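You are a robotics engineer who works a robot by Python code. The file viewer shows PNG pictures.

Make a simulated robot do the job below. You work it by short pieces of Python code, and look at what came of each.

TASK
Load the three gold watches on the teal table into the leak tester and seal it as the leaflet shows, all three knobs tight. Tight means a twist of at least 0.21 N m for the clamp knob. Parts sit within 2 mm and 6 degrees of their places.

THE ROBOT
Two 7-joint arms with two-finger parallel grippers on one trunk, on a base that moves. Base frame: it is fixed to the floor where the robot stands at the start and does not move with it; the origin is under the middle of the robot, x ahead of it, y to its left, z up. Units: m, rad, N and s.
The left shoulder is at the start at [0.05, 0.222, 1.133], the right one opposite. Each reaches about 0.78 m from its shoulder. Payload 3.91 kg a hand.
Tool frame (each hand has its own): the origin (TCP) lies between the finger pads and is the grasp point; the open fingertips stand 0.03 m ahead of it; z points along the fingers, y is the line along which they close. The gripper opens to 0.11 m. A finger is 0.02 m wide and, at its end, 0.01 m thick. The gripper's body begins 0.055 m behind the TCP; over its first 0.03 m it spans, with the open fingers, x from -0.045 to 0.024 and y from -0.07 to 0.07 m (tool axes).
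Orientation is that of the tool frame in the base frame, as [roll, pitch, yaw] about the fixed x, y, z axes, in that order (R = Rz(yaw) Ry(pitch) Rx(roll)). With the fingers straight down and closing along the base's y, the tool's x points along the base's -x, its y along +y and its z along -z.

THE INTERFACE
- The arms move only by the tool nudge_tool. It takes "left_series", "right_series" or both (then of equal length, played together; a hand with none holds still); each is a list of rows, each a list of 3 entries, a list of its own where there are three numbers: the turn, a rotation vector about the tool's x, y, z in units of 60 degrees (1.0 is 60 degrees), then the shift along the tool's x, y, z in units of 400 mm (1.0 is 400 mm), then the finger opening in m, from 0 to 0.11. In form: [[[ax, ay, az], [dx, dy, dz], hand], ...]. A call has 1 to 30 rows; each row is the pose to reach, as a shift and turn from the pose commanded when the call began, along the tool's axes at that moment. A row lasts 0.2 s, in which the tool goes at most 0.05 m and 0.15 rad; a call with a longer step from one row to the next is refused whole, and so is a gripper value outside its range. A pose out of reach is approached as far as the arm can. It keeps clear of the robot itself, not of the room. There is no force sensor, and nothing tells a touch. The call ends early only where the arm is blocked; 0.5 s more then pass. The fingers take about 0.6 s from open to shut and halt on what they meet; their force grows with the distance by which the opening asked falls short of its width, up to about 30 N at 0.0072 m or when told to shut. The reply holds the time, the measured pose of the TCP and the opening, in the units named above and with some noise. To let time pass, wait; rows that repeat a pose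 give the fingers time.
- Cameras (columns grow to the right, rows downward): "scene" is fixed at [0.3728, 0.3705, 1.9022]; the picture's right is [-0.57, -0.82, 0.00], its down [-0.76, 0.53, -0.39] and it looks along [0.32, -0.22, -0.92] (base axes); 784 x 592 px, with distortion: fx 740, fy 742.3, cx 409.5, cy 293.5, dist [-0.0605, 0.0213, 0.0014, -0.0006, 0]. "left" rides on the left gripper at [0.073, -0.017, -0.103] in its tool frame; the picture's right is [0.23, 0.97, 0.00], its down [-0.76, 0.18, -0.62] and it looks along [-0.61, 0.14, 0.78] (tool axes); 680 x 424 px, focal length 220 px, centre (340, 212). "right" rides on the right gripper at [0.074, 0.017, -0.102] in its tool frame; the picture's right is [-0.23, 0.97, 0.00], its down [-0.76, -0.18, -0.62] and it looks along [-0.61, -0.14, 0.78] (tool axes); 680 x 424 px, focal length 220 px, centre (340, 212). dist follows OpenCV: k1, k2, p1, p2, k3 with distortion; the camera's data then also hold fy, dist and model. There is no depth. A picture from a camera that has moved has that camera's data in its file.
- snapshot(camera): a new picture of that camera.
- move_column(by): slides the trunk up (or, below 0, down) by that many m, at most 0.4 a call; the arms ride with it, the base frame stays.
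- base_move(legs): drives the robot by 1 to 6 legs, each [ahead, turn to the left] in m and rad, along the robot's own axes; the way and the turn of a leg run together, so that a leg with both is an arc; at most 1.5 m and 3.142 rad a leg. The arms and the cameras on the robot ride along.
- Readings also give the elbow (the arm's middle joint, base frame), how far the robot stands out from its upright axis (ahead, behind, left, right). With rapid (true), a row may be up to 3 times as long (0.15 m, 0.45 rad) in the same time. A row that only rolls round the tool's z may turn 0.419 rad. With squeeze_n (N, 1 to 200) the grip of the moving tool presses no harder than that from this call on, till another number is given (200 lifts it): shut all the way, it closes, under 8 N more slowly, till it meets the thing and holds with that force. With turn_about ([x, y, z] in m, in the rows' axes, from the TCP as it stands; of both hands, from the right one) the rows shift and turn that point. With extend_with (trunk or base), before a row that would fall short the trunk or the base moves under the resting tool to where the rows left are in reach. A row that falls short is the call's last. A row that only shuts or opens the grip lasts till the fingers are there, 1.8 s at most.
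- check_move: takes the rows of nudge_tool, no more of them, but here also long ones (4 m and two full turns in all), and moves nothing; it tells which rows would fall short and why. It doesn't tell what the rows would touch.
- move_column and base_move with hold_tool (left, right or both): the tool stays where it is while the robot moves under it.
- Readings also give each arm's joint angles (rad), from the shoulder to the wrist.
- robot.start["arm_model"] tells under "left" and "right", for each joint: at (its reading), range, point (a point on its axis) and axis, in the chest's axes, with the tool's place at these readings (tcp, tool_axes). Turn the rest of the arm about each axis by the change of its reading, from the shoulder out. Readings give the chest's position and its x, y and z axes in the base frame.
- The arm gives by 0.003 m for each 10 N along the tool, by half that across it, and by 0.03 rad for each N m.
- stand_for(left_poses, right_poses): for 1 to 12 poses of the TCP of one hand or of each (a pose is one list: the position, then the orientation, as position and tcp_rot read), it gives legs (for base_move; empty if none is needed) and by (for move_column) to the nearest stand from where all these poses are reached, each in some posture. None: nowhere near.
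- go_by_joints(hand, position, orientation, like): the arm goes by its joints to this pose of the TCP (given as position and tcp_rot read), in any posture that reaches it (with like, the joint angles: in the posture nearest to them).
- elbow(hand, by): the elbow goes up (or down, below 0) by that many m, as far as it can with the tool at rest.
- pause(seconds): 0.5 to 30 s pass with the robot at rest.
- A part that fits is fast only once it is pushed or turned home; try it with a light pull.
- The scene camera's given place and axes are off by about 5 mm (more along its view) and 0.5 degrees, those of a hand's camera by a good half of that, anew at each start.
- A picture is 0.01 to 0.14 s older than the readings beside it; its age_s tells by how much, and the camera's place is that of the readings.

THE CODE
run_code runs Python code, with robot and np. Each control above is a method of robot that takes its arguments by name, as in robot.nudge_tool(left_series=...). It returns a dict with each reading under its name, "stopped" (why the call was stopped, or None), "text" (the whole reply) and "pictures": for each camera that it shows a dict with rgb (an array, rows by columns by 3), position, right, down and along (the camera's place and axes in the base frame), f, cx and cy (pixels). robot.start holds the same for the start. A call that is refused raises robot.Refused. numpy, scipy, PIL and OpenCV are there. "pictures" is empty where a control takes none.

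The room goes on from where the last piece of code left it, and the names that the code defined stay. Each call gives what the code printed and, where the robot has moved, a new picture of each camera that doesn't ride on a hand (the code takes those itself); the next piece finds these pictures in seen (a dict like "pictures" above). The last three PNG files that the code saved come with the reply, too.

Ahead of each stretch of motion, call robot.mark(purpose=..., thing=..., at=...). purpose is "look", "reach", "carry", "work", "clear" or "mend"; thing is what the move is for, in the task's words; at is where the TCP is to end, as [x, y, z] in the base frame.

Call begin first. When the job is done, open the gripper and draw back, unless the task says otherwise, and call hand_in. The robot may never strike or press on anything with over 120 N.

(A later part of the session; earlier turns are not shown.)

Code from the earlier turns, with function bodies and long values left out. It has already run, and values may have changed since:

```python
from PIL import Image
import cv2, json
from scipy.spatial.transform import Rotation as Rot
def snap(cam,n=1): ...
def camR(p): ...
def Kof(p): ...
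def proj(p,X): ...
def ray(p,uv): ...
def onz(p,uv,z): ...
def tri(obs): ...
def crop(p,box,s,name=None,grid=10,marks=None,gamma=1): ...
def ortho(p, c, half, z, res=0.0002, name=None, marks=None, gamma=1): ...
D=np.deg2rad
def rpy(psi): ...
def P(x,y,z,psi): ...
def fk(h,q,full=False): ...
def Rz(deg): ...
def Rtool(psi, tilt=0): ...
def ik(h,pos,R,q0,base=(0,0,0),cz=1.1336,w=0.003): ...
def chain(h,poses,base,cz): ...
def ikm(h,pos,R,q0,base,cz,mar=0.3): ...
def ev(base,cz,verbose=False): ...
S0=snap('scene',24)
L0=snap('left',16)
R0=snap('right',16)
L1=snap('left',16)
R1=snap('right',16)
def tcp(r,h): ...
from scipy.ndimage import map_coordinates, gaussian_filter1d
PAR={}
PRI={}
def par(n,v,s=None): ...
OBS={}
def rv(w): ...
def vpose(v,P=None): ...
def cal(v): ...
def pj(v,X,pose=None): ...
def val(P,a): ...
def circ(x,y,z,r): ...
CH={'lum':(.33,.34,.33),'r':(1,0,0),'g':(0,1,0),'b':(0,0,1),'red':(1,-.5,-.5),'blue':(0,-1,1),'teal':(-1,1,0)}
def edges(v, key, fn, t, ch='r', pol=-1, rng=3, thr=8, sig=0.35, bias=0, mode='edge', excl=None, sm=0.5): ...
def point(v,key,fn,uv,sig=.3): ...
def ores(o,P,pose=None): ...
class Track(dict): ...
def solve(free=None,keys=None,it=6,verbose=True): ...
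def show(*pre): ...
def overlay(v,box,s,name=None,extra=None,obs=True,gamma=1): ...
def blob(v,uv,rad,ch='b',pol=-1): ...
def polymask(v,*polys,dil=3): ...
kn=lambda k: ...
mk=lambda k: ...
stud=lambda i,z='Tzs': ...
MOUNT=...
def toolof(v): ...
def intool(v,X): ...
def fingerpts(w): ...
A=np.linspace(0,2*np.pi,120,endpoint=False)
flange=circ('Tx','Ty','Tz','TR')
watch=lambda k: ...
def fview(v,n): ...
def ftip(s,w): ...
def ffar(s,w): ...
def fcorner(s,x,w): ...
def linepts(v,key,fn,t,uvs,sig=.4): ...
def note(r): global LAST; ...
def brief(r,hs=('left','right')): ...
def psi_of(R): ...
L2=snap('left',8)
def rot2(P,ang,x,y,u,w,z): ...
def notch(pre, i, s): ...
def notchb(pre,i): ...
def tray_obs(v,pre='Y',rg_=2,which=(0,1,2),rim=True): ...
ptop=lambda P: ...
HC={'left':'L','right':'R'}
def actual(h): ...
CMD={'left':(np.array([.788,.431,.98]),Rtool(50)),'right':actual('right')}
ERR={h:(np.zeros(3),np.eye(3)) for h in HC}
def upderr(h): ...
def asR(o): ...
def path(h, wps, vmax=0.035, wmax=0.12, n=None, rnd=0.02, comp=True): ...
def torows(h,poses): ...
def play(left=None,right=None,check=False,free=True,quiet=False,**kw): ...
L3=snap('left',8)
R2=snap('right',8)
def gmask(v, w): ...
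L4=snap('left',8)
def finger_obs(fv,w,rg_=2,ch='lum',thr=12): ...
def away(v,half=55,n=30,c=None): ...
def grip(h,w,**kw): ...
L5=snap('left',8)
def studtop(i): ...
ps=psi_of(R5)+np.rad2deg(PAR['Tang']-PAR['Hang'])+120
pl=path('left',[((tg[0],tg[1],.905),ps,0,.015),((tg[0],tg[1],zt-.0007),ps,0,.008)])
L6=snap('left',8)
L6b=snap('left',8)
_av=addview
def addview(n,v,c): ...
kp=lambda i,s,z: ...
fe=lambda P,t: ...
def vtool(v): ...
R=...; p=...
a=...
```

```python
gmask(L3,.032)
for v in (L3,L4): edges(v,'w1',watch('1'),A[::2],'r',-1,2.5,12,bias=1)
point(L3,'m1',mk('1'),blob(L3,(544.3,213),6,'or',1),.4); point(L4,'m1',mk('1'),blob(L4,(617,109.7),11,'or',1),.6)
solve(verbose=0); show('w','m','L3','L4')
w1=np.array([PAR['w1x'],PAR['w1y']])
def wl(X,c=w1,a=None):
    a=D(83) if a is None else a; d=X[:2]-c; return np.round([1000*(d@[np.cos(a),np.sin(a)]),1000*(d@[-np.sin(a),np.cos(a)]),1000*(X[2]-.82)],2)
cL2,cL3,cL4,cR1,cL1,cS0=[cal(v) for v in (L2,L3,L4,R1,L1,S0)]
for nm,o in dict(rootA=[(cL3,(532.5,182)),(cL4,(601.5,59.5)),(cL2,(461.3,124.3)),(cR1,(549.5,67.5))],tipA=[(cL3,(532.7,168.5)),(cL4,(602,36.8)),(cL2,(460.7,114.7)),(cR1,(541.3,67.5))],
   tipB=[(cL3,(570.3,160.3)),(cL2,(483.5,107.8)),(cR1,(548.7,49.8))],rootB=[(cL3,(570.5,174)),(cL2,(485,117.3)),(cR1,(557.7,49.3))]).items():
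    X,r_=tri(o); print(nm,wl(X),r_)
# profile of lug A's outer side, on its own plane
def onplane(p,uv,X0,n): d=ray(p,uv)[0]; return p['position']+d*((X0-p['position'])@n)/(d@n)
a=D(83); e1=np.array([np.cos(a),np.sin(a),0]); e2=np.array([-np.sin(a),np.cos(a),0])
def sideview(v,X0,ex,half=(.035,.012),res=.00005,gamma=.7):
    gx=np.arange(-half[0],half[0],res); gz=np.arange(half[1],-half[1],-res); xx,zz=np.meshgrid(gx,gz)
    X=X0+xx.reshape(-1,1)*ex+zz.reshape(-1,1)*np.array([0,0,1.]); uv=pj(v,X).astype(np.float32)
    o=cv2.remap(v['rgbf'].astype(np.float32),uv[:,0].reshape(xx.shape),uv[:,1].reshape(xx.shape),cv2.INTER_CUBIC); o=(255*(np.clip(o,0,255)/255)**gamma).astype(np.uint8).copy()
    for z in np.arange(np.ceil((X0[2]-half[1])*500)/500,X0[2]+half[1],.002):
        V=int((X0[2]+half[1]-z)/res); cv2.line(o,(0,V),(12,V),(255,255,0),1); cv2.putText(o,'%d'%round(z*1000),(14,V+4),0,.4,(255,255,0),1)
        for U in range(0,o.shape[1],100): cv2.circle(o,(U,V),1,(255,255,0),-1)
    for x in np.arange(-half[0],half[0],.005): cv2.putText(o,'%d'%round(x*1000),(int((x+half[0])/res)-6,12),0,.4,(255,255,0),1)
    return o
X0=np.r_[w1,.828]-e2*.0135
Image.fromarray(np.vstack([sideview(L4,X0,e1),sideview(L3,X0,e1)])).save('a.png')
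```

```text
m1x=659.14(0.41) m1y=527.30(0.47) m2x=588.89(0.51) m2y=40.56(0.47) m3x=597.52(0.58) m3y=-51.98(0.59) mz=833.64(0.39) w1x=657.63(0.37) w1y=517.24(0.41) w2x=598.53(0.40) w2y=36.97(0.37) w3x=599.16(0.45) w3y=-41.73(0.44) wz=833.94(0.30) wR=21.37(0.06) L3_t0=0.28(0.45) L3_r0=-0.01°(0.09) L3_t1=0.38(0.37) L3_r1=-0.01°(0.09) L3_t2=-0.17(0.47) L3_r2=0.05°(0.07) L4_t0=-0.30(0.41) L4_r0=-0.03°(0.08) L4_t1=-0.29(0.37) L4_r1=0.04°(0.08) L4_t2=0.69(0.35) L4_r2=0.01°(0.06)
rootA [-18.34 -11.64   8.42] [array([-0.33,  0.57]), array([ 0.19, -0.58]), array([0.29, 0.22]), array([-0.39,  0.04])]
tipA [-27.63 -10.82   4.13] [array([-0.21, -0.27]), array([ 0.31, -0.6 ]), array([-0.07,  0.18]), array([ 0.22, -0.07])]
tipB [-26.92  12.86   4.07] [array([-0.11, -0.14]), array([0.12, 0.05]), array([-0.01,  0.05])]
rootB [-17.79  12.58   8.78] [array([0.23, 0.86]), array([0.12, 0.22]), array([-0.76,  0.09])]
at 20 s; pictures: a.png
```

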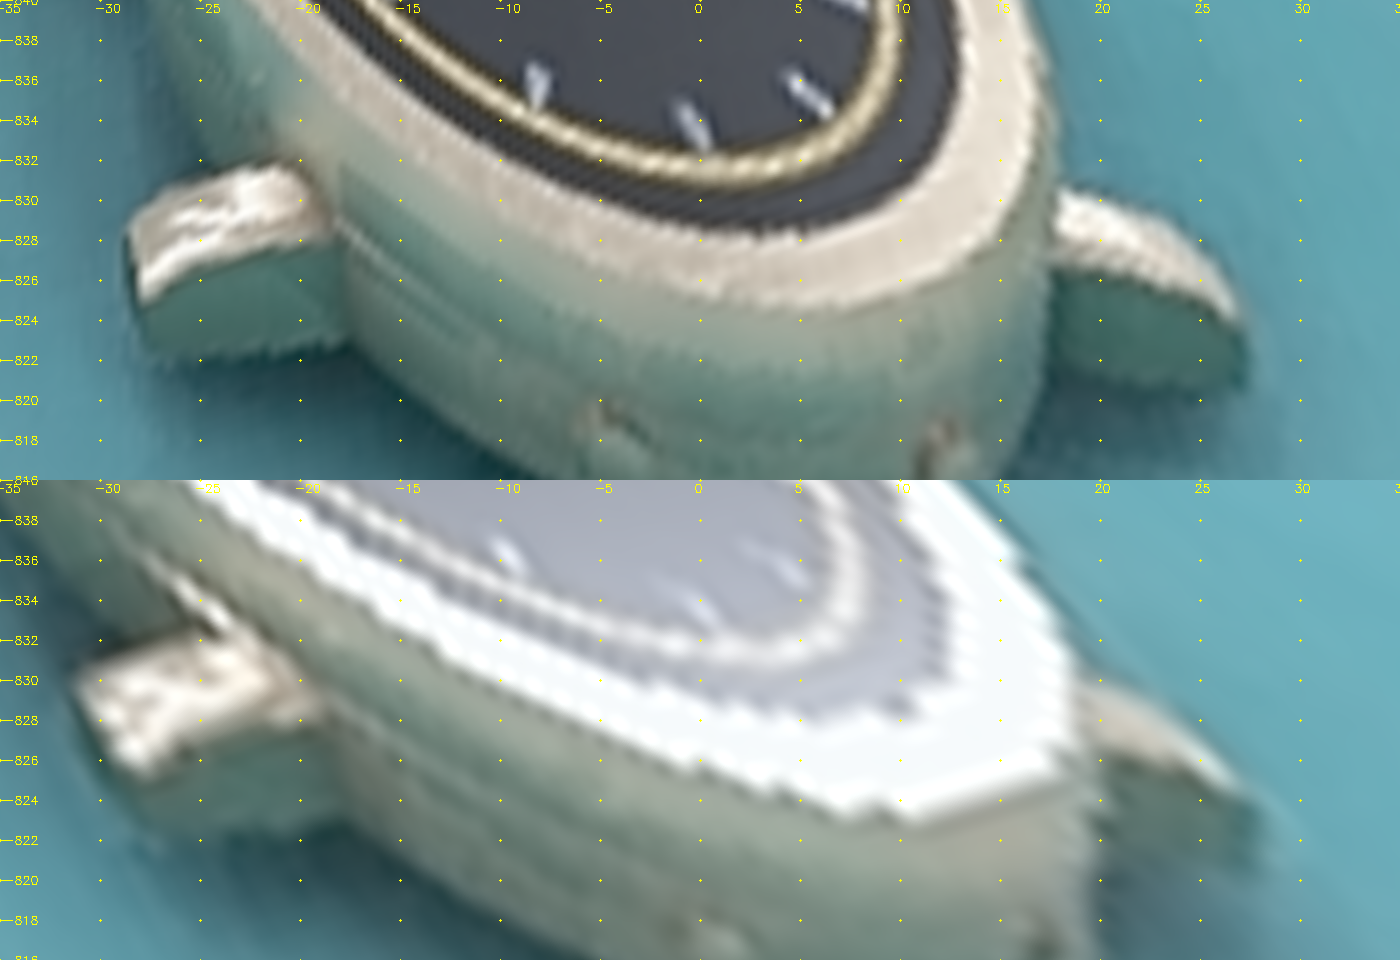

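```python
_ores=ores
def ores(o,P,pose=None):
    if 'hull' in o:
        uv=pj(o['v'],o['hull'](P),vpose(o['v'],P))
        r=(uv@o['n'].T).max(0)-(o['uv']*o['n']).sum(1)   # support function
        return r+(o['bias']*P[o['v']['cam']+'bias'] if o['bias'] else 0)
    return _ores(o,P,pose)
def hulledges(v,key,hull,ch='r',pol=1,rng=2,thr=10,sig=.4,bias=-1,step=1.5,minlen=2.5,keep=None):
    uv=pj(v,hull(PAR)); H=uv[cv2.convexHull(uv.astype(np.float32),returnPoints=False).ravel()]; c=H.mean(0)
    P_=[];N=[]
    for a,b in zip(H,np.roll(H,-1,0)):
        L=np.linalg.norm(b-a)
        if L<minlen: continue
        t=(b-a)/L; n=np.array([-t[1],t[0]]); n*=np.sign(n@(a-c)); k=max(1,int((L-2)/step))
        for s in (np.arange(k)+.5)/k*(L-2)+1: P_.append(a+t*s); N.append(n)
    if not P_: return 0
    uv=np.array(P_); n=np.array(N); im=v['rgbf']@np.array(CH[ch],float); s=np.arange(-rng-2,rng+2.01,.1)
    pts=uv[:,None,:]+n[:,None,:]*s[None,:,None]; prof=map_coordinates(im,[pts[...,1],pts[...,0]],order=1,mode='nearest')
    g=pol*gaussian_filter1d(prof,5,axis=1,order=1)[:,20:-20]*10; ss=s[20:-20]; k=g.argmax(1); ok=(g.max(1)>thr)&(k>0)&(k<len(ss)-1)
    m=uv+n*ss[k][:,None]; Hh,W=im.shape; ok&=(m[:,0]>2)&(m[:,0]<W-3)&(m[:,1]>2)&(m[:,1]<Hh-3)
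    if 'mask' in v: ok&=~v['mask'][np.clip(m[:,1].round().astype(int),0,Hh-1),np.clip(m[:,0].round().astype(int),0,W-1)]
    if keep is not None: ok&=keep(m,n)
    if ok.sum(): OBS[(v['name'],key)]=dict(v=v,hull=hull,fn=lambda P,t:hull(P),t=None,uv=m[ok],n=n[ok],sig=sig,bias=bias)
    else: OBS.pop((v['name'],key),None)
    return int(ok.sum())
par('Br',.035);par('Bt',.0245);par('Bl',.0095);par('Bw',.002);par('Bh1',.003,.002);par('Bh',.0055,.002);par('Bl2',.0085,.001);par('Bw2',.0006,.0005)
def block(pre,i,s):
    def f(P):
        V=np.array([(P['Br']+a*l,s*P['Bt']+b*w,h) for l,w,h in ((P['Bl'],P['Bw'],0),(P['Bl'],P['Bw'],P['Bh1']),(P['Bl2'],P['Bw2'],P['Bh'])) for a in(-1,1) for b in(-1,1)])
        return rot2(P,lambda P:P[pre+'ang']+(2*i+1)*np.pi/3,pre+'x',pre+'y',V[:,0],V[:,1],P[pre+'z']+V[:,2])
    return f
def block_obs(v,pre,rg_=2,which=None,**kw):
    return sum(hulledges(v,pre+'b%d%d'%(i,s),block(pre,i,s),'r',1,rg_,**kw) for i in range(3) for s in(-1,1) if which is None or (i,s) in which)
for rg_ in (2,1.5,1.2):
    for v,pre in ((L2,'Y'),(L4,'Z'),(L5,'H')): block_obs(v,pre,rg_)
    solve(free=lambda n:n[0]=='B' or n in('Hx','Hy','Hang','Hz'),keys=lambda k:k[1][0] in 'YZH',verbose=rg_<1.3)
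show('B','H')
overlay(L4,(240,70,420,240),7,'a.png')
```

```text
Hx=684.21(0.03) Hy=232.33(0.03) Hz=881.49(0.12) Hang=114.06°(0.04) Br=33.96(0.05) Bt=24.73(0.02) Bl=9.73(0.05) Bw=2.31(0.02) Bh1=5.05(0.14) Bh=7.31(0.61) Bl2=8.68(0.35) Bw2=1.13(0.38)
at 20 s; pictures: a.png
```

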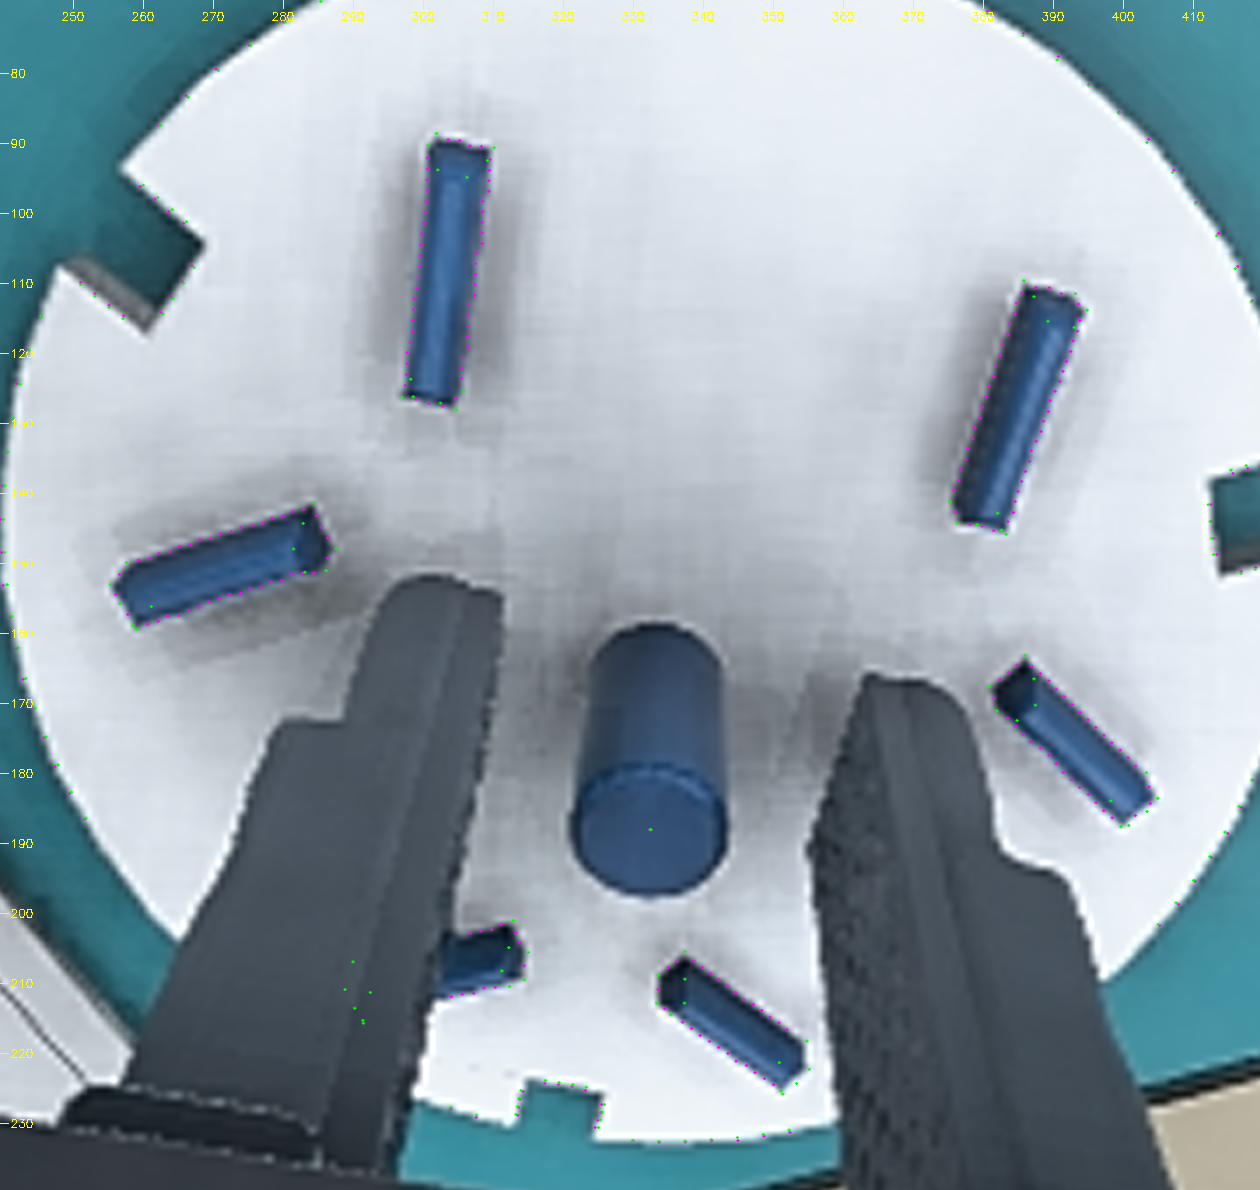

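```python
par('wRi',.018);par('wta',.0155);par('wtb',.0073);par('wtw',.0045);par('wLw',.012)
CH['or']=(1,0,-1); CH['gold']=(1,-.3,-.3)
def wz_(pre): return pre+'z' if pre+'z' in PAR else 'wz'
def wtri(pre,i):
    def f(P,t):
        V=np.array([(P['wta'],0),(P['wtb'],P['wtw']),(P['wtb'],-P['wtw']),(P['wta'],0)]); q=V[i]+(V[i+1]-V[i])*t[:,None]
        return rot2(P,pre+'ang',pre+'x',pre+'y',q[:,0],q[:,1],P[wz_(pre)]-.0002)
    return f
def wlug(pre,a,b):
    return lambda P,t: rot2(P,pre+'ang',pre+'x',pre+'y',a*t,np.full(len(t),b*P['wLw']),P[wz_(pre)]-.014+np.interp(t,[.018,.022,.025,.0275],[.0085,.0074,.006,.004]))
def lugvis(v,pre,a,b,t):
    # hidden behind the case?
    X=wlug(pre,a,b)(PAR,t); uv=pj(v,X); H=pj(v,circ(pre+'x',pre+'y',wz_(pre),.0235)(PAR,A)).astype(np.float32)
    return np.array([cv2.pointPolygonTest(H.reshape(-1,1,2),(float(x),float(y)),False)<0 for x,y in uv])
def watch_obs(v,pre,rg_=2,outer=False,lugs=True):
    z=wz_(pre); n=edges(v,pre+'in',circ(pre+'x',pre+'y',z,'wRi'),A[::2],'r',1,rg_,10,bias=-1)
    if outer: edges(v,pre,circ(pre+'x',pre+'y',z,'wR'),A[::2],'r',-1,rg_,15,bias=1)
    for i in range(3): edges(v,pre+'t%d'%i,wtri(pre,i),np.linspace(.25,.7,4),'or',-1,rg_,10,sig=.4)
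    if lugs:
      px=np.linalg.norm(np.diff(pj(v,np.array([[PAR[pre+'x'],PAR[pre+'y'],PAR[z]],[PAR[pre+'x']+.001,PAR[pre+'y']+.001,PAR[z]]])),axis=0))/1.414
      for a in(-1,1):
        for b in(-1,1):
            t=np.linspace(.021,.026,4); t=t[lugvis(v,pre,a,b,t)]
            if len(t): edges(v,pre+'l%d%d'%(a,b),wlug(pre,a,b),t,'gold',1,rg_,2,mode='ridge',sm=max(.8,1.2*px),sig=.5)
    return n
par('w1ang',D(81.2));par('w2ang',D(159.5));par('w3ang',D(-99.5))
for rg_ in (2,1.5):
    for v,ks in ((S0,'123'),(L1,'1'),(L2,'1'),(L3,'1'),(L4,'1'),(R1,'123'),(R2,'23')):
        for k in ks: watch_obs(v,'w'+k,rg_ if v not in (S0,R1,L1) else 1.2)
    solve(free=lambda n:n[0]=='w',keys=lambda k:k[1][0]=='w',verbose=rg_<2)
show('w')
p,R=CMD['left']; ERR['left']=(np.zeros(3),np.eye(3))
robot.mark(purpose='clear',thing='watch tray',at=[p[0],p[1],.94])
r=play([(p+[0,0,.002],R,.03)],free=False,quiet=True)
w1=np.array([PAR['w1x'],PAR['w1y']]); ps=np.rad2deg(PAR['w1ang'])-90
pl=path('left',[((p[0],p[1],.945),psi_of(R),.032,.03),((w1[0],w1[1]-.03,.945),ps,.06),((w1[0],w1[1],.90),ps,.06,.025)])
robot.mark(purpose='reach',thing='gold watch (left)',at=[w1[0],w1[1],.859])
r=play(pl,free=False)
L7=snap('left',8); addview('L7',L7,'L'); gmask(L7,.06)
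overlay(L7,(100,0,580,270),3.2,'a.png',np.vstack([watch('1')(PAR,A)]))
```

```text
Traceback (most recent call last):
  File "code36", line 30, in <module>
    for k in ks: watch_obs(v,'w'+k,rg_ if v not in (S0,R1,L1) else 1.2)
                                          ^^^^^^^^^^^^^^^^^^^
ValueError: The truth value of an array with more than one element is ambiguous. Use a.any() or a.all()
at 20 s; pictures: none, as the robot has not moved
```

```python
for rg_ in (2,1.5):
    for v,ks in ((S0,'123'),(L1,'1'),(L2,'1'),(L3,'1'),(L4,'1'),(R1,'123'),(R2,'23')):
        for k in ks: watch_obs(v,'w'+k,rg_ if v['name'] not in ('S0','R1','L1') else 1.2)
    solve(free=lambda n:n[0]=='w',keys=lambda k:k[1][0]=='w',verbose=rg_<2)
show('w')
assert abs(np.rad2deg(PAR['w1ang'])-81.2)<1.5
p,R=CMD['left']; ERR['left']=(np.zeros(3),np.eye(3))
robot.mark(purpose='clear',thing='watch tray',at=[p[0],p[1],.94])
r=play([(p+[0,0,.002],R,.03)],free=False,quiet=True)
w1=np.array([PAR['w1x'],PAR['w1y']]); ps=np.rad2deg(PAR['w1ang'])-90
pl=path('left',[((p[0],p[1],.945),psi_of(R),.032,.03),((w1[0],w1[1]-.03,.945),ps,.06),((w1[0],w1[1],.90),ps,.06,.025)])
robot.mark(purpose='reach',thing='gold watch (left)',at=[w1[0],w1[1],.859])
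r=play(pl,free=False)
L7=snap('left',8); addview('L7',L7,'L'); gmask(L7,.06)
overlay(L7,(100,0,580,270),3.2,'a.png',np.vstack([watch('1')(PAR,A)]))
```

```text
L1/w1l11:0.28 L3/w1t2:0.28 L4/w1t1:0.35 L4/w1t2:0.26 R1/w1t1:0.34 R1/w1t2:0.35 R1/w2t0:0.29 R1/w3l1-1:0.46 R2/w2l-1-1:0.34
w1x=657.64(0.03) w1y=517.22(0.04) w2x=598.56(0.04) w2y=36.96(0.04) w3x=599.14(0.04) w3y=-41.68(0.05) wz=833.92(0.04) wR=21.37(0.02) wRi=18.62(0.02) wta=15.66(0.28) wtb=7.03(0.07) wtw=4.82(0.15) wLw=12.06(0.05) w1ang=81.51°(0.16) w2ang=158.91°(0.22) w3ang=-99.35°(0.24)
t=24.3 left n=14 [657.71 517.23 900.87] psi -8.37 tilt [-0.1   0.02] err [0.07 0.01 0.87] [0.02 0.1  0.12] w 0.0597 [ 1.41  1.3  -1.54  2.02  1.48 -1.48  0.59] read [ 1.2  0.1 -0.5]
at 24 s; pictures: scene, a.png
```

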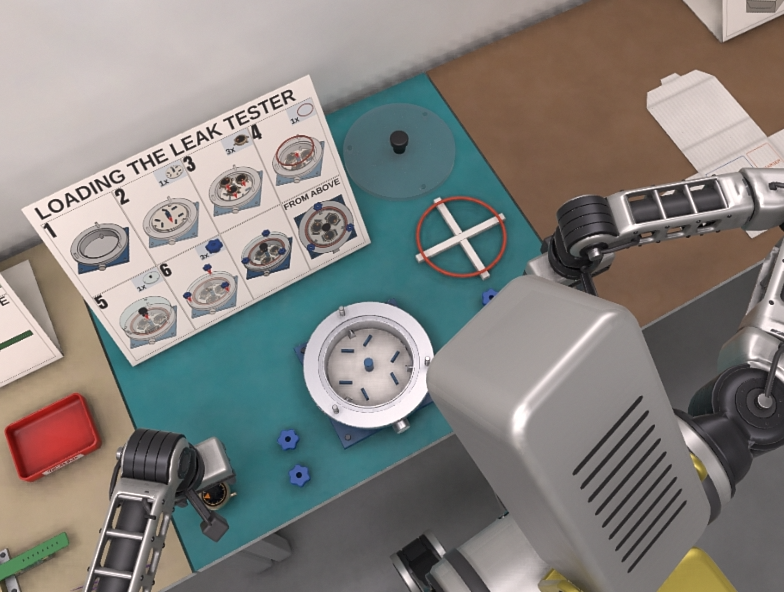

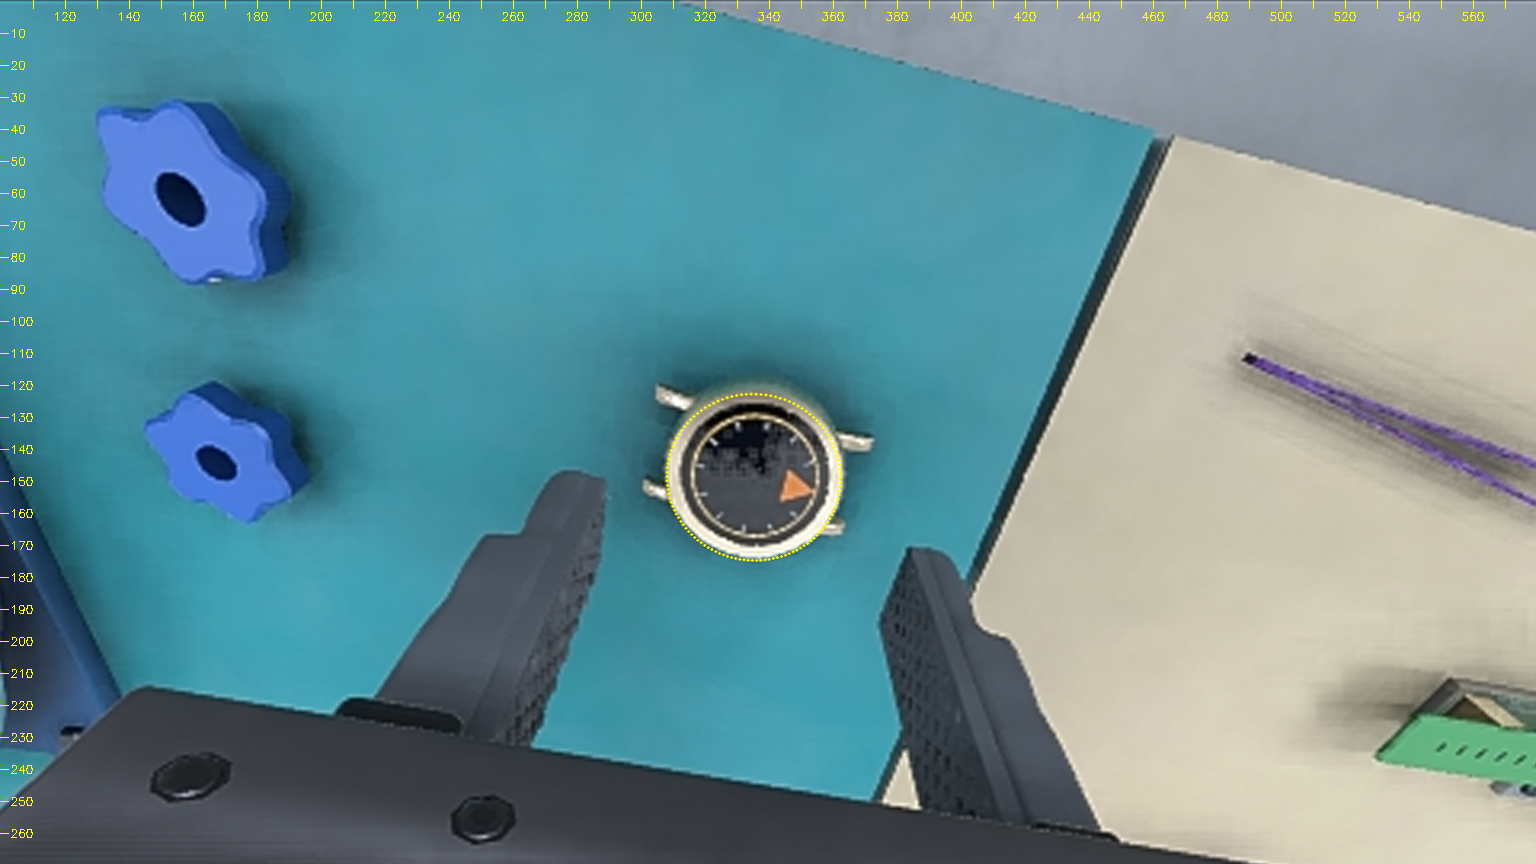

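```python
S2=snap('scene',8); addview('S2',S2,'S')
par('kRh',.0047)
def hole_obs(v,k,rg_=2,z='kz'): return edges(v,'kh'+k,circ('k%sx'%k,'k%sy'%k,z,'kRh'),A[::6],'b',1,rg_,15,bias=-1)
par('Vx',PAR['Tx']);par('Vy',PAR['Ty']);par('Vz',.835,.0005);par('Vang',PAR['Tang'])
for rg_ in (2.5,1.5):
    watch_obs(L7,'w1',rg_); hole_obs(L7,'A',rg_); hole_obs(L7,'B',rg_); block_obs(S2,'V',1.2,minlen=2)
    edges(L7,'fe',fe,np.linspace(.27,.34,10),'teal',1,rg_,4,sig=.6)
    solve(verbose=0,it=4)
show('w1','wz','V','Tx','Ty','Tang','k','L7','B','f')
def seterr(h,v):
    p,R=vtool(v); ERR[h]=(p-CMD[h][0],R@CMD[h][1].T); print('vis',(p*1000).round(2),'psi %.2f'%psi_of(R),'tilt',np.rad2deg(R[:2,2]).round(2),'err',(ERR[h][0]*1000).round(2),np.rad2deg(Rot.from_matrix(ERR[h][1]).as_rotvec()).round(2)); return p,R
seterr('left',L7)
w1=np.array([PAR['w1x'],PAR['w1y']]); ps=np.rad2deg(PAR['w1ang'])-90
pl=path('left',[((w1[0],w1[1],PAR['wz']+.025),ps,.054,.015)])
r=play(pl,free=False)
L8=snap('left',8); addview('L8',L8,'L'); gmask(L8,.054)
for rg_ in (2.5,1.5):
    watch_obs(L8,'w1',rg_); hole_obs(L8,'A',rg_); hole_obs(L8,'B',rg_)
    solve(free=lambda n:n.startswith('L8'),keys=lambda k:k[0]=='L8',verbose=1)
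seterr('left',L8)
overlay(L8,(250,100,430,250),7,'a.png')
```

```text
kAx=609.65(0.31) kAy=403.61(0.31) kBx=662.83(0.32) kBy=389.73(0.30) kCx=671.30(0.45) kCy=12.25(0.42) kz=837.27(0.37) Tx=684.52(0.31) Ty=232.35(0.26) Tang=-6.07°(0.10) w1x=657.37(0.33) w1y=517.34(0.35) wz=834.07(0.27) fz=29.79(0.36) fhw=9.55(0.10) foff=0.39(0.07) fsl=4.19(2.37) Br=34.07(0.07) Bt=24.81(0.04) Bl=9.72(0.05) Bw=2.26(0.03) Bh1=4.93(0.18) Bh=7.21(0.63) Bl2=8.67(0.36) Bw2=1.00(0.40) w1ang=81.57°(0.15) L7_t0=-0.18(0.40) L7_r0=-0.06°(0.09) L7_t1=0.60(0.37) L7_r1=-0.01°(0.08) L7_t2=-0.02(0.38) L7_r2=0.06°(0.07) kRh=4.35(0.04) Vx=686.14(0.36) Vy=232.16(0.28) Vz=835.08(0.49) Vang=-6.06°(0.12)
vis [658.28 517.09 901.33] psi -8.42 tilt [-0.05  0.06] err [ 0.64 -0.13  1.33] [0.06 0.05 0.07]
t=26.1 left n=5 [656.72 516.65 857.59] psi -8.37 tilt [-0.15 -0.08] err [-0.01 -0.83 -0.15] [-0.02  0.2   0.13] w 0.0542 [ 1.4   1.28 -1.67  2.    1.42 -1.36  0.6 ] read [-1.   1.2 -0.6]
L8/w1t1:0.26
L8/w1t1:0.28 L8/w1l11:0.55
vis [657.2  517.39 858.46] psi -8.42 tilt [-0.13  0.03] err [ 0.46 -0.08  0.72] [0.08 0.18 0.08]
at 26 s; pictures: scene, a.png
```

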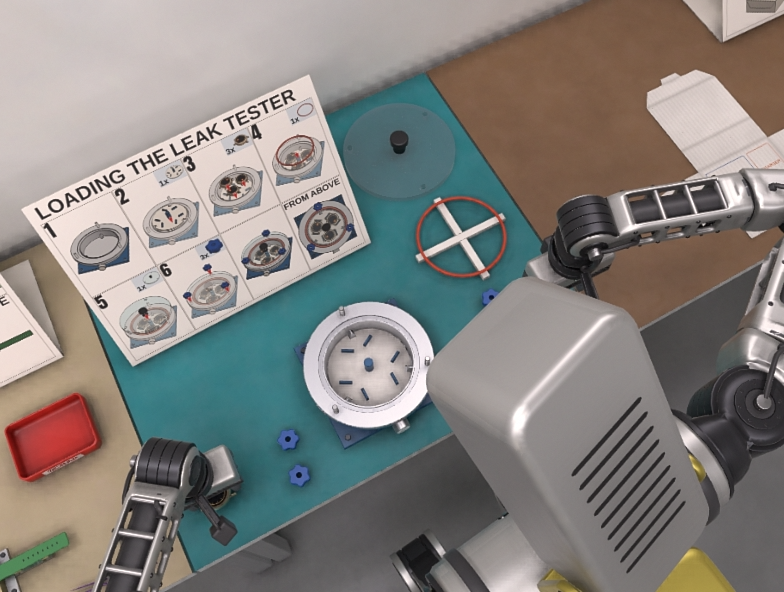

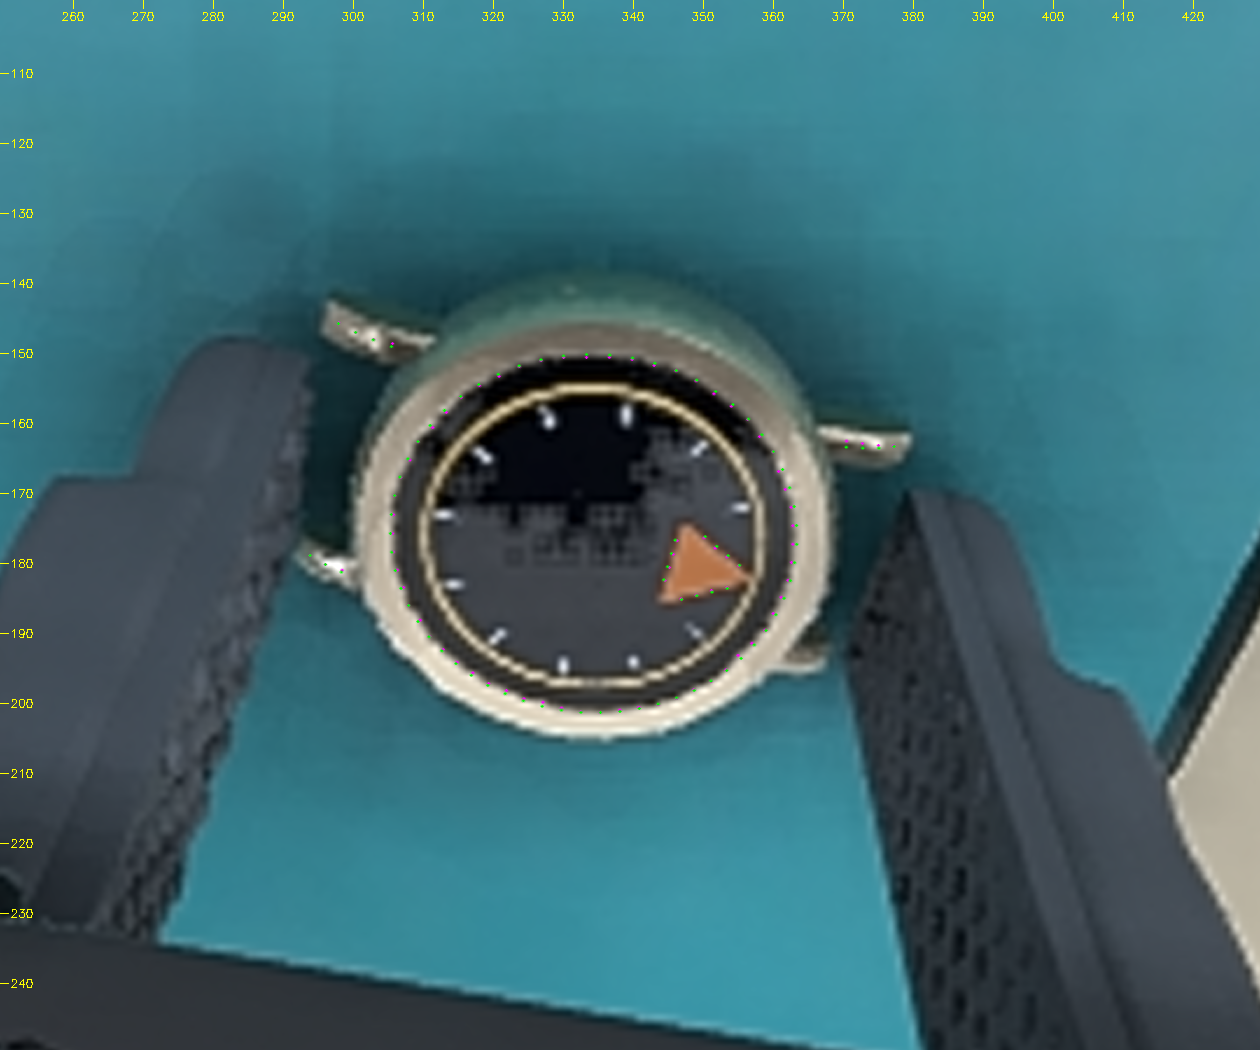

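```python
def seat(i,pre='V'):
    a=PAR[pre+'ang']+(2*i+1)*np.pi/3; return np.array([PAR[pre+'x']+PAR['Br']*np.cos(a),PAR[pre+'y']+PAR['Br']*np.sin(a)]),np.rad2deg(a)-90
r=grip('left',0)
assert .04<r['left_gripper_width']<.047
p8,R8=vtool(L8); s_,a12=seat(1); print(s_,a12)
psT=psi_of(R8)+a12-np.rad2deg(PAR['w1ang'])
pl=path('left',[((w1[0],w1[1]-.01,.945),psi_of(R8),0),((s_[0],s_[1]+.005,.952),psT,0),((s_[0],s_[1],.895),psT,0,.02)])
pl=[(p,R,0) for p,R,w in pl]
robot.mark(purpose='carry',thing='gold watch (left)',at=[s_[0],s_[1],.8735])
r=play(pl,free=False)
L9=snap('left',8); addview('L9',L9,'L'); gmask(L9,.044)
overlay(L9,(150,20,520,270),4,'a.png',np.vstack([flange(PAR,A)]+[block('V',i,s)(PAR) for i in range(3) for s in(-1,1)]))
```

```text
t=27.1 left n=1 [656.91 516.5  857.77] psi -8.38 tilt [-0.16 -0.15] err [ 0.17 -0.98  0.03] [-0.1   0.21  0.12] w 0.0436 [ 1.4   1.28 -1.67  2.    1.42 -1.36  0.6 ] read [-1.   1.1 -0.6]
[0.65226396 0.23575457] 83.93883168250485
t=30.5 left n=15 [651.69 234.16 895.47] psi -5.97 tilt [ 0.46 -0.14] err [-0.11 -1.67  1.19] [-0.06 -0.28  0.16] w 0.0436 [ 1.46  0.44 -1.61  1.92  1.44 -1.52  1.39] read [-0.2 -0.6  0.4]
at 30 s; pictures: scene, a.png
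```

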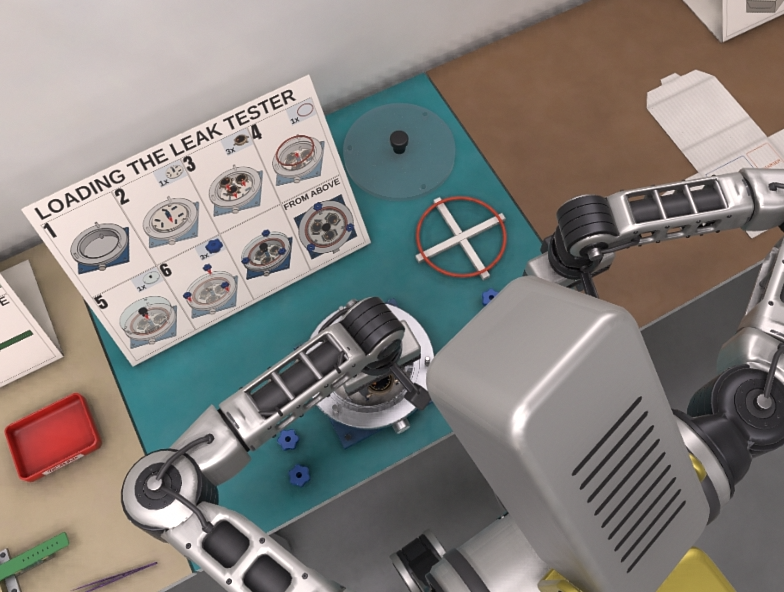

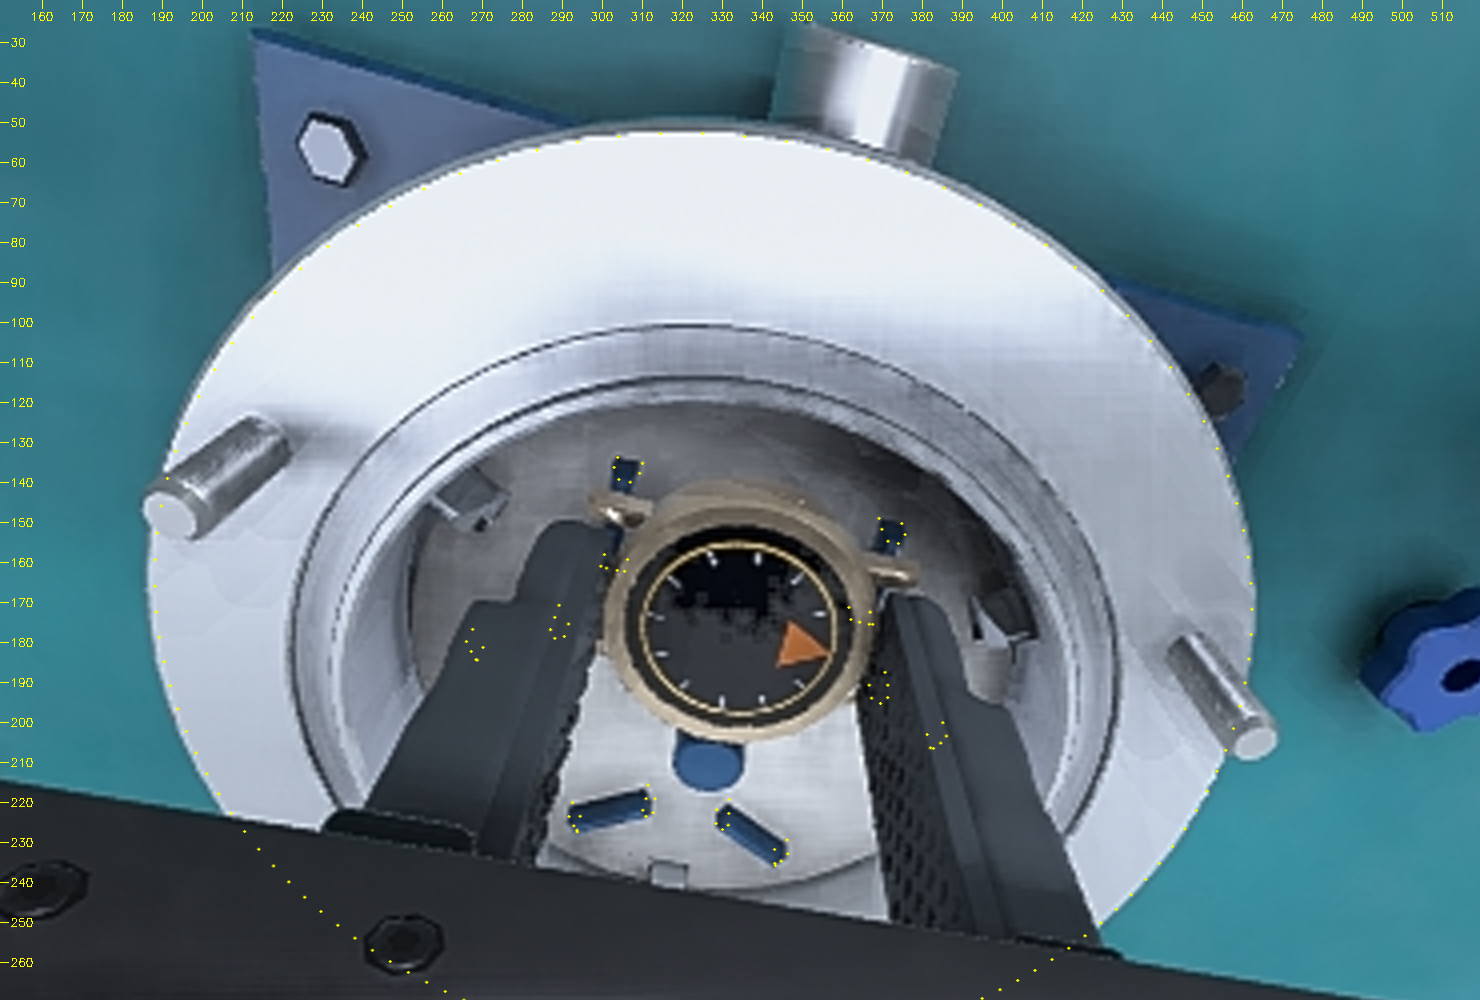

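```python
def addmask(v,X,dil=1):
    m=np.zeros(v['rgb'].shape[:2],np.uint8); cv2.fillConvexPoly(m,cv2.convexHull(pj(v,X).round().astype(np.int32)),1)
    v['mask']=v.get('mask',False)|(cv2.dilate(m,np.ones((2*dil+1,)*2,np.uint8))>0)
def carried(pre,src,v0,v1,zs=.0002):
    p0,R0_=vtool(v0); p1,R1_=vtool(v1); X=R1_@(R0_.T@(np.array([PAR[src+'x'],PAR[src+'y'],PAR[wz_(src)]])-p0))+p1
    par(pre+'x',X[0]);par(pre+'y',X[1]);par(pre+'z',X[2],zs);par(pre+'ang',PAR[src+'ang']+D(psi_of(R1_)-psi_of(R0_))); return X,PAR[pre+'ang']
def watchpts(pre):
    z=PAR[wz_(pre)]; c=[circ(pre+'x',pre+'y',zz,.022)(PAR,A) for zz in (z,z-.014)]
    return np.vstack(c)
def lugpts(pre,a,b):
    V=np.array([(a*u,b*w,h) for u in(.017,.028) for w in(.0102,.0138) for h in(-.0125,-.0055)]); return rot2(PAR,pre+'ang',pre+'x',pre+'y',V[:,0],V[:,1],PAR[wz_(pre)]+V[:,2])
def maskwatch(v,pre):
    addmask(v,watchpts(pre))
    for a in(-1,1):
        for b in(-1,1): addmask(v,lugpts(pre,a,b),0)
def studmask(v):
    for i in range(3): addmask(v,np.vstack([circ(stud(i)(PAR)[0],stud(i)(PAR)[1],z,.0042)(PAR,A) for z in(PAR['Tz'],PAR['Tzs'])]))
par('Tg1',.0745);par('Tgz',.863)
gro=circ('Tx','Ty','Tgz','Tg1')
def tester_obs(v,rg_=2,studs=(0,1,2),groove=True):
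    m0=v['mask'].copy()
    for i in studs: edges(v,'st%d'%i,studtop(i),A[::8],'r',-1,min(rg_,1.5),12,bias=1,sig=.5)
    studmask(v); edges(v,'fl',flange,A,'r',-1,rg_,12,bias=1)
    if groove: edges(v,'gro',gro,A,'lum',-1,rg_,6,mode='ridge',sm=.7,sig=.5)
    v['mask']=m0
PAR['Tsr']=.003
for rg_ in (2.5,1.5):
    for v in (L5,L6b,L9): tester_obs(v,rg_,(1,2))
    solve(verbose=0,it=3)
print(carried('a','w1',L8,L9))
m0=L9['mask'].copy()
for rg_ in (2,1.5):
    L9['mask']=m0.copy(); watch_obs(L9,'a',rg_); maskwatch(L9,'a'); block_obs(L9,'V',rg_,thr=6)
    solve(verbose=rg_<2,it=3)
show('a','V','T','L9')
p9,R9=seterr('left',L9); print(seat(1))
overlay(L9,(170,40,480,260),5,'a.png')
```

```text
(array([0.65213817, 0.23437517, 0.87039126]), 1.4672649525517818)
S0/stud1:0.30 R1/stud1:0.44 R1/stud2:0.35 FL/fc-1-1:0.63 FR/fc-11:0.54 FR/fc-1-1:0.56 R1/ptop:0.82 R1/Yn21:0.27 FL2/ft-1:0.59 R2/floor:0.29 L6b/stud2:0.32 L6b/stud1:1.10 L4/w1t2:0.26 R1/w1t1:0.39 R1/w1t2:0.38 R1/w2t0:0.31 R1/w3t0:0.28 R1/w3t1:0.29 R1/w3l1-1:0.41 R2/w2l-1-1:0.29 R2/w3l-11:0.26 L8/w1l11:0.49 L9/at0:0.38 L9/al-11:0.39 L9/al11:0.79 L9/Vb1-1:0.36 L9/Vb11:0.30
Tx=684.47(0.29) Ty=232.21(0.24) Tz=864.05(0.25) TR=96.42(0.11) TRb=65.55(0.19) Tang=-6.17°(0.07) TRs=86.45(0.12) Tzs=890.13(0.28) Tzb=863.52(0.39) Tzf=829.98(0.42) Tsr=2.93(0.03) Tg1=75.10(0.10) Tg2=67.00(0.00) Vx=685.73(0.31) Vy=232.17(0.24) Vz=835.63(0.30) Vang=-6.08°(0.09) L9_t0=0.25(0.30) L9_r0=0.02°(0.08) L9_t1=-0.35(0.30) L9_r1=0.03°(0.07) L9_t2=0.68(0.24) L9_r2=-0.01°(0.06) Tgz=862.18(0.28) ax=652.35(0.31) ay=234.36(0.25) az=870.42(0.18) aang=84.38°(0.34)
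vis [651.77 234.48 894.69] psi -5.94 tilt [ 0.43 -0.13] err [-0.03 -1.36  0.41] [-0.05 -0.26  0.19]
(array([0.65180154, 0.23578256]), np.float64(83.92485288058137))
at 30 s; pictures: a.png
```

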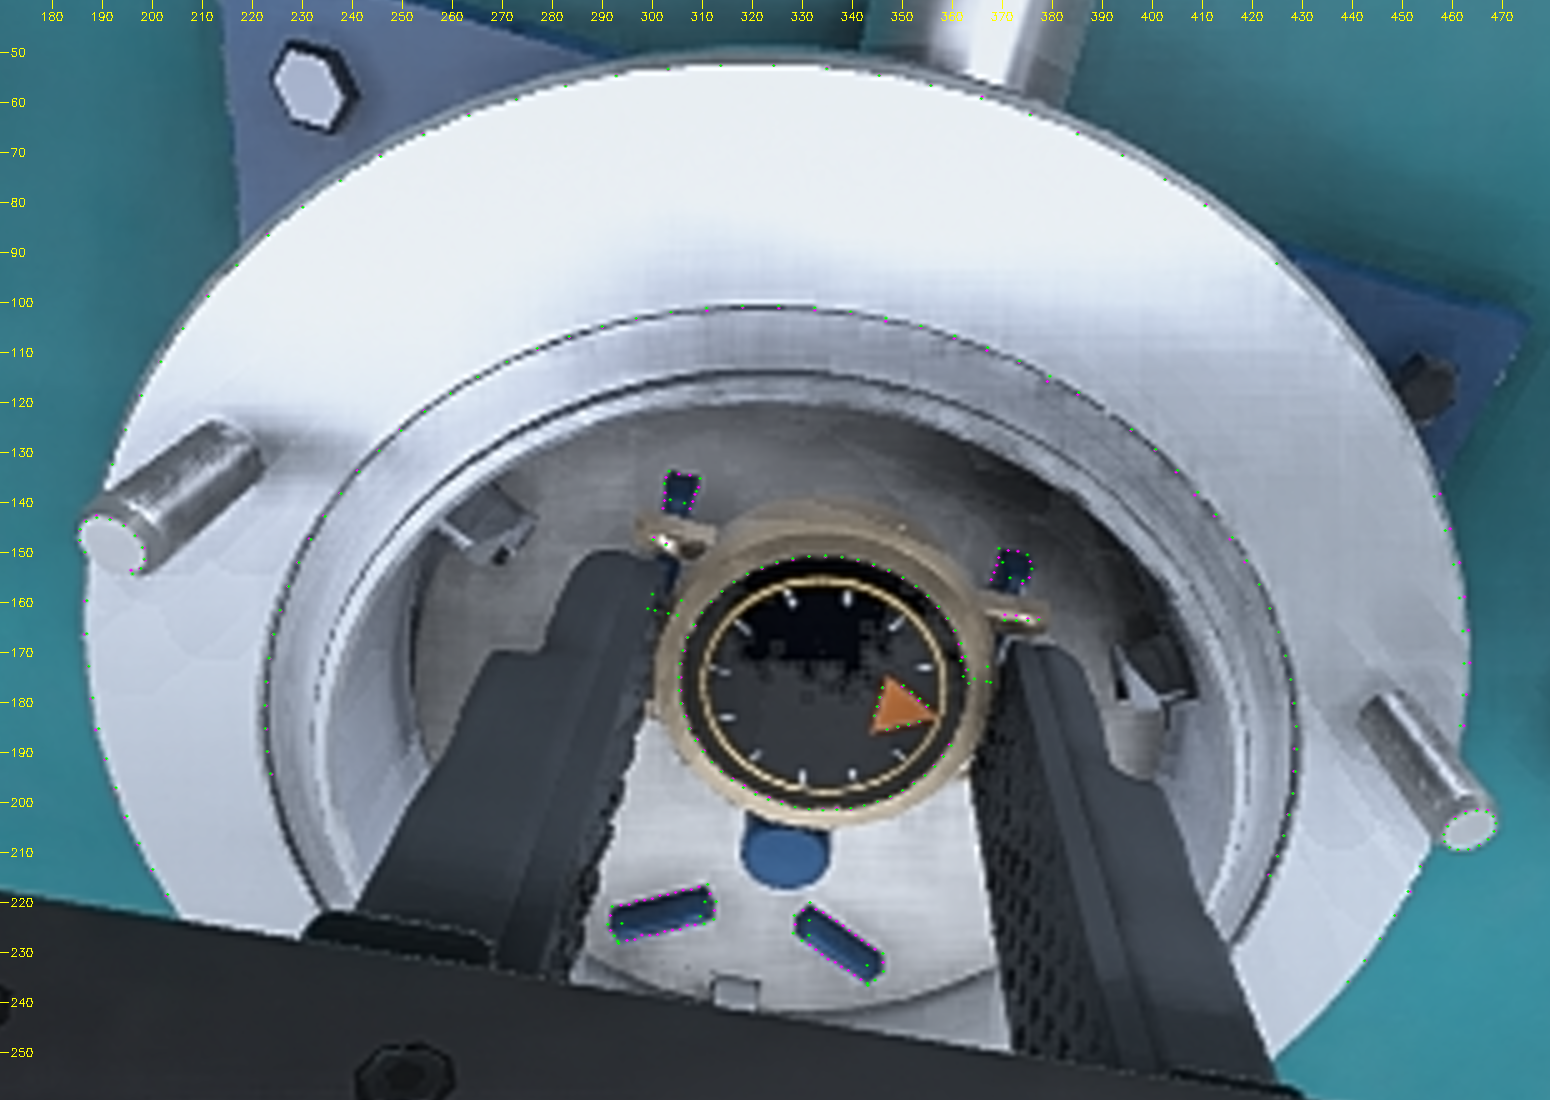

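```python
def level_target(v,pre,xy,zobj,ang):
    # tool pose that brings the held part (as fitted in v) to xy, height and angle, with the tool upright
    p,R=vtool(v); Xt=R.T@(np.array([PAR[pre+'x'],PAR[pre+'y'],PAR[pre+'z']])-p)
    ps=psi_of(R)+((ang-np.rad2deg(PAR[pre+'ang'])+180)%360-180); Rn=Rtool(ps)
    return np.r_[xy,zobj]-Rn@Xt,ps
s_,a12=seat(1)
tg,ps=level_target(L9,'a',s_+[-.0003,0],.8585,a12)
r=play(path('left',[(tg,ps,0,.008)]),free=False)
def look_watch(h,name,pre,src,vprev,w=.044,studs=(0,1,2),zs=.0002):
    v=snap(h,8); addview(name,v,HC[h]); gmask(v,w); m0=v['mask'].copy()
    for rg_ in (3,1.5):
        tester_obs(v,rg_,studs); solve(free=lambda n:n.startswith(name+'_'),keys=lambda k:k[0]==name,verbose=0,it=3)
    carried(pre,src,vprev,v,zs)
    for rg_ in (2,1.5):
        v['mask']=m0.copy(); watch_obs(v,pre,rg_); maskwatch(v,pre)
        for q in PLACED: maskwatch(v,q)
        addmask(v,np.vstack([circ('Vx','Vy',z,.0065)(PAR,A) for z in(.835,.862)]))
        block_obs(v,'V',rg_,thr=6)
        solve(free=lambda n:n.startswith(name+'_') or n in [pre+c for c in('x','y','z','ang')] or n in('Vx','Vy','Vang'),keys=lambda k:k[0]==name,verbose=rg_<2,it=3)
    print('watch',[round(PAR[pre+c]*1000,2) for c in 'xyz'],round(np.rad2deg(PAR[pre+'ang']),2),'tray',[round(PAR['V'+c]*1000,2) for c in 'xy'],round(np.rad2deg(PAR['Vang']),2))
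    return v
PLACED=[]
L10=look_watch('left','L10','b','a',L9,studs=(1,2)); seterr('left',L10); print(seat(1))
overlay(L10,(220,90,460,260),6,'a.png')
```

```text
t=31.5 left n=4 [651.19 236.95 882.2 ] psi -6.42 tilt [-0.03  0.23] err [ 0.05 -0.26 -0.17] [ 0.18 -0.23  0.17] w 0.0436 [ 1.44  0.43 -1.64  1.9   1.42 -1.5   1.38] read [-0.2 -0.7  0.3]
L10/bt0:0.41 L10/bl-11:0.43 L10/bl11:1.00 L10/Vb1-1:0.34 L10/Vb11:0.82
watch [np.float64(651.87), np.float64(235.99), np.float64(857.78)] 84.07 tray [np.float64(685.49), np.float64(232.01)] -5.9
vis [651.44 235.97 882.13] psi -6.40 tilt [-0.08  0.18] err [ 0.31 -1.24 -0.23] [ 0.13 -0.18  0.18]
(array([0.65155296, 0.23551498]), np.float64(84.10123311603743))
at 32 s; pictures: scene, a.png
```

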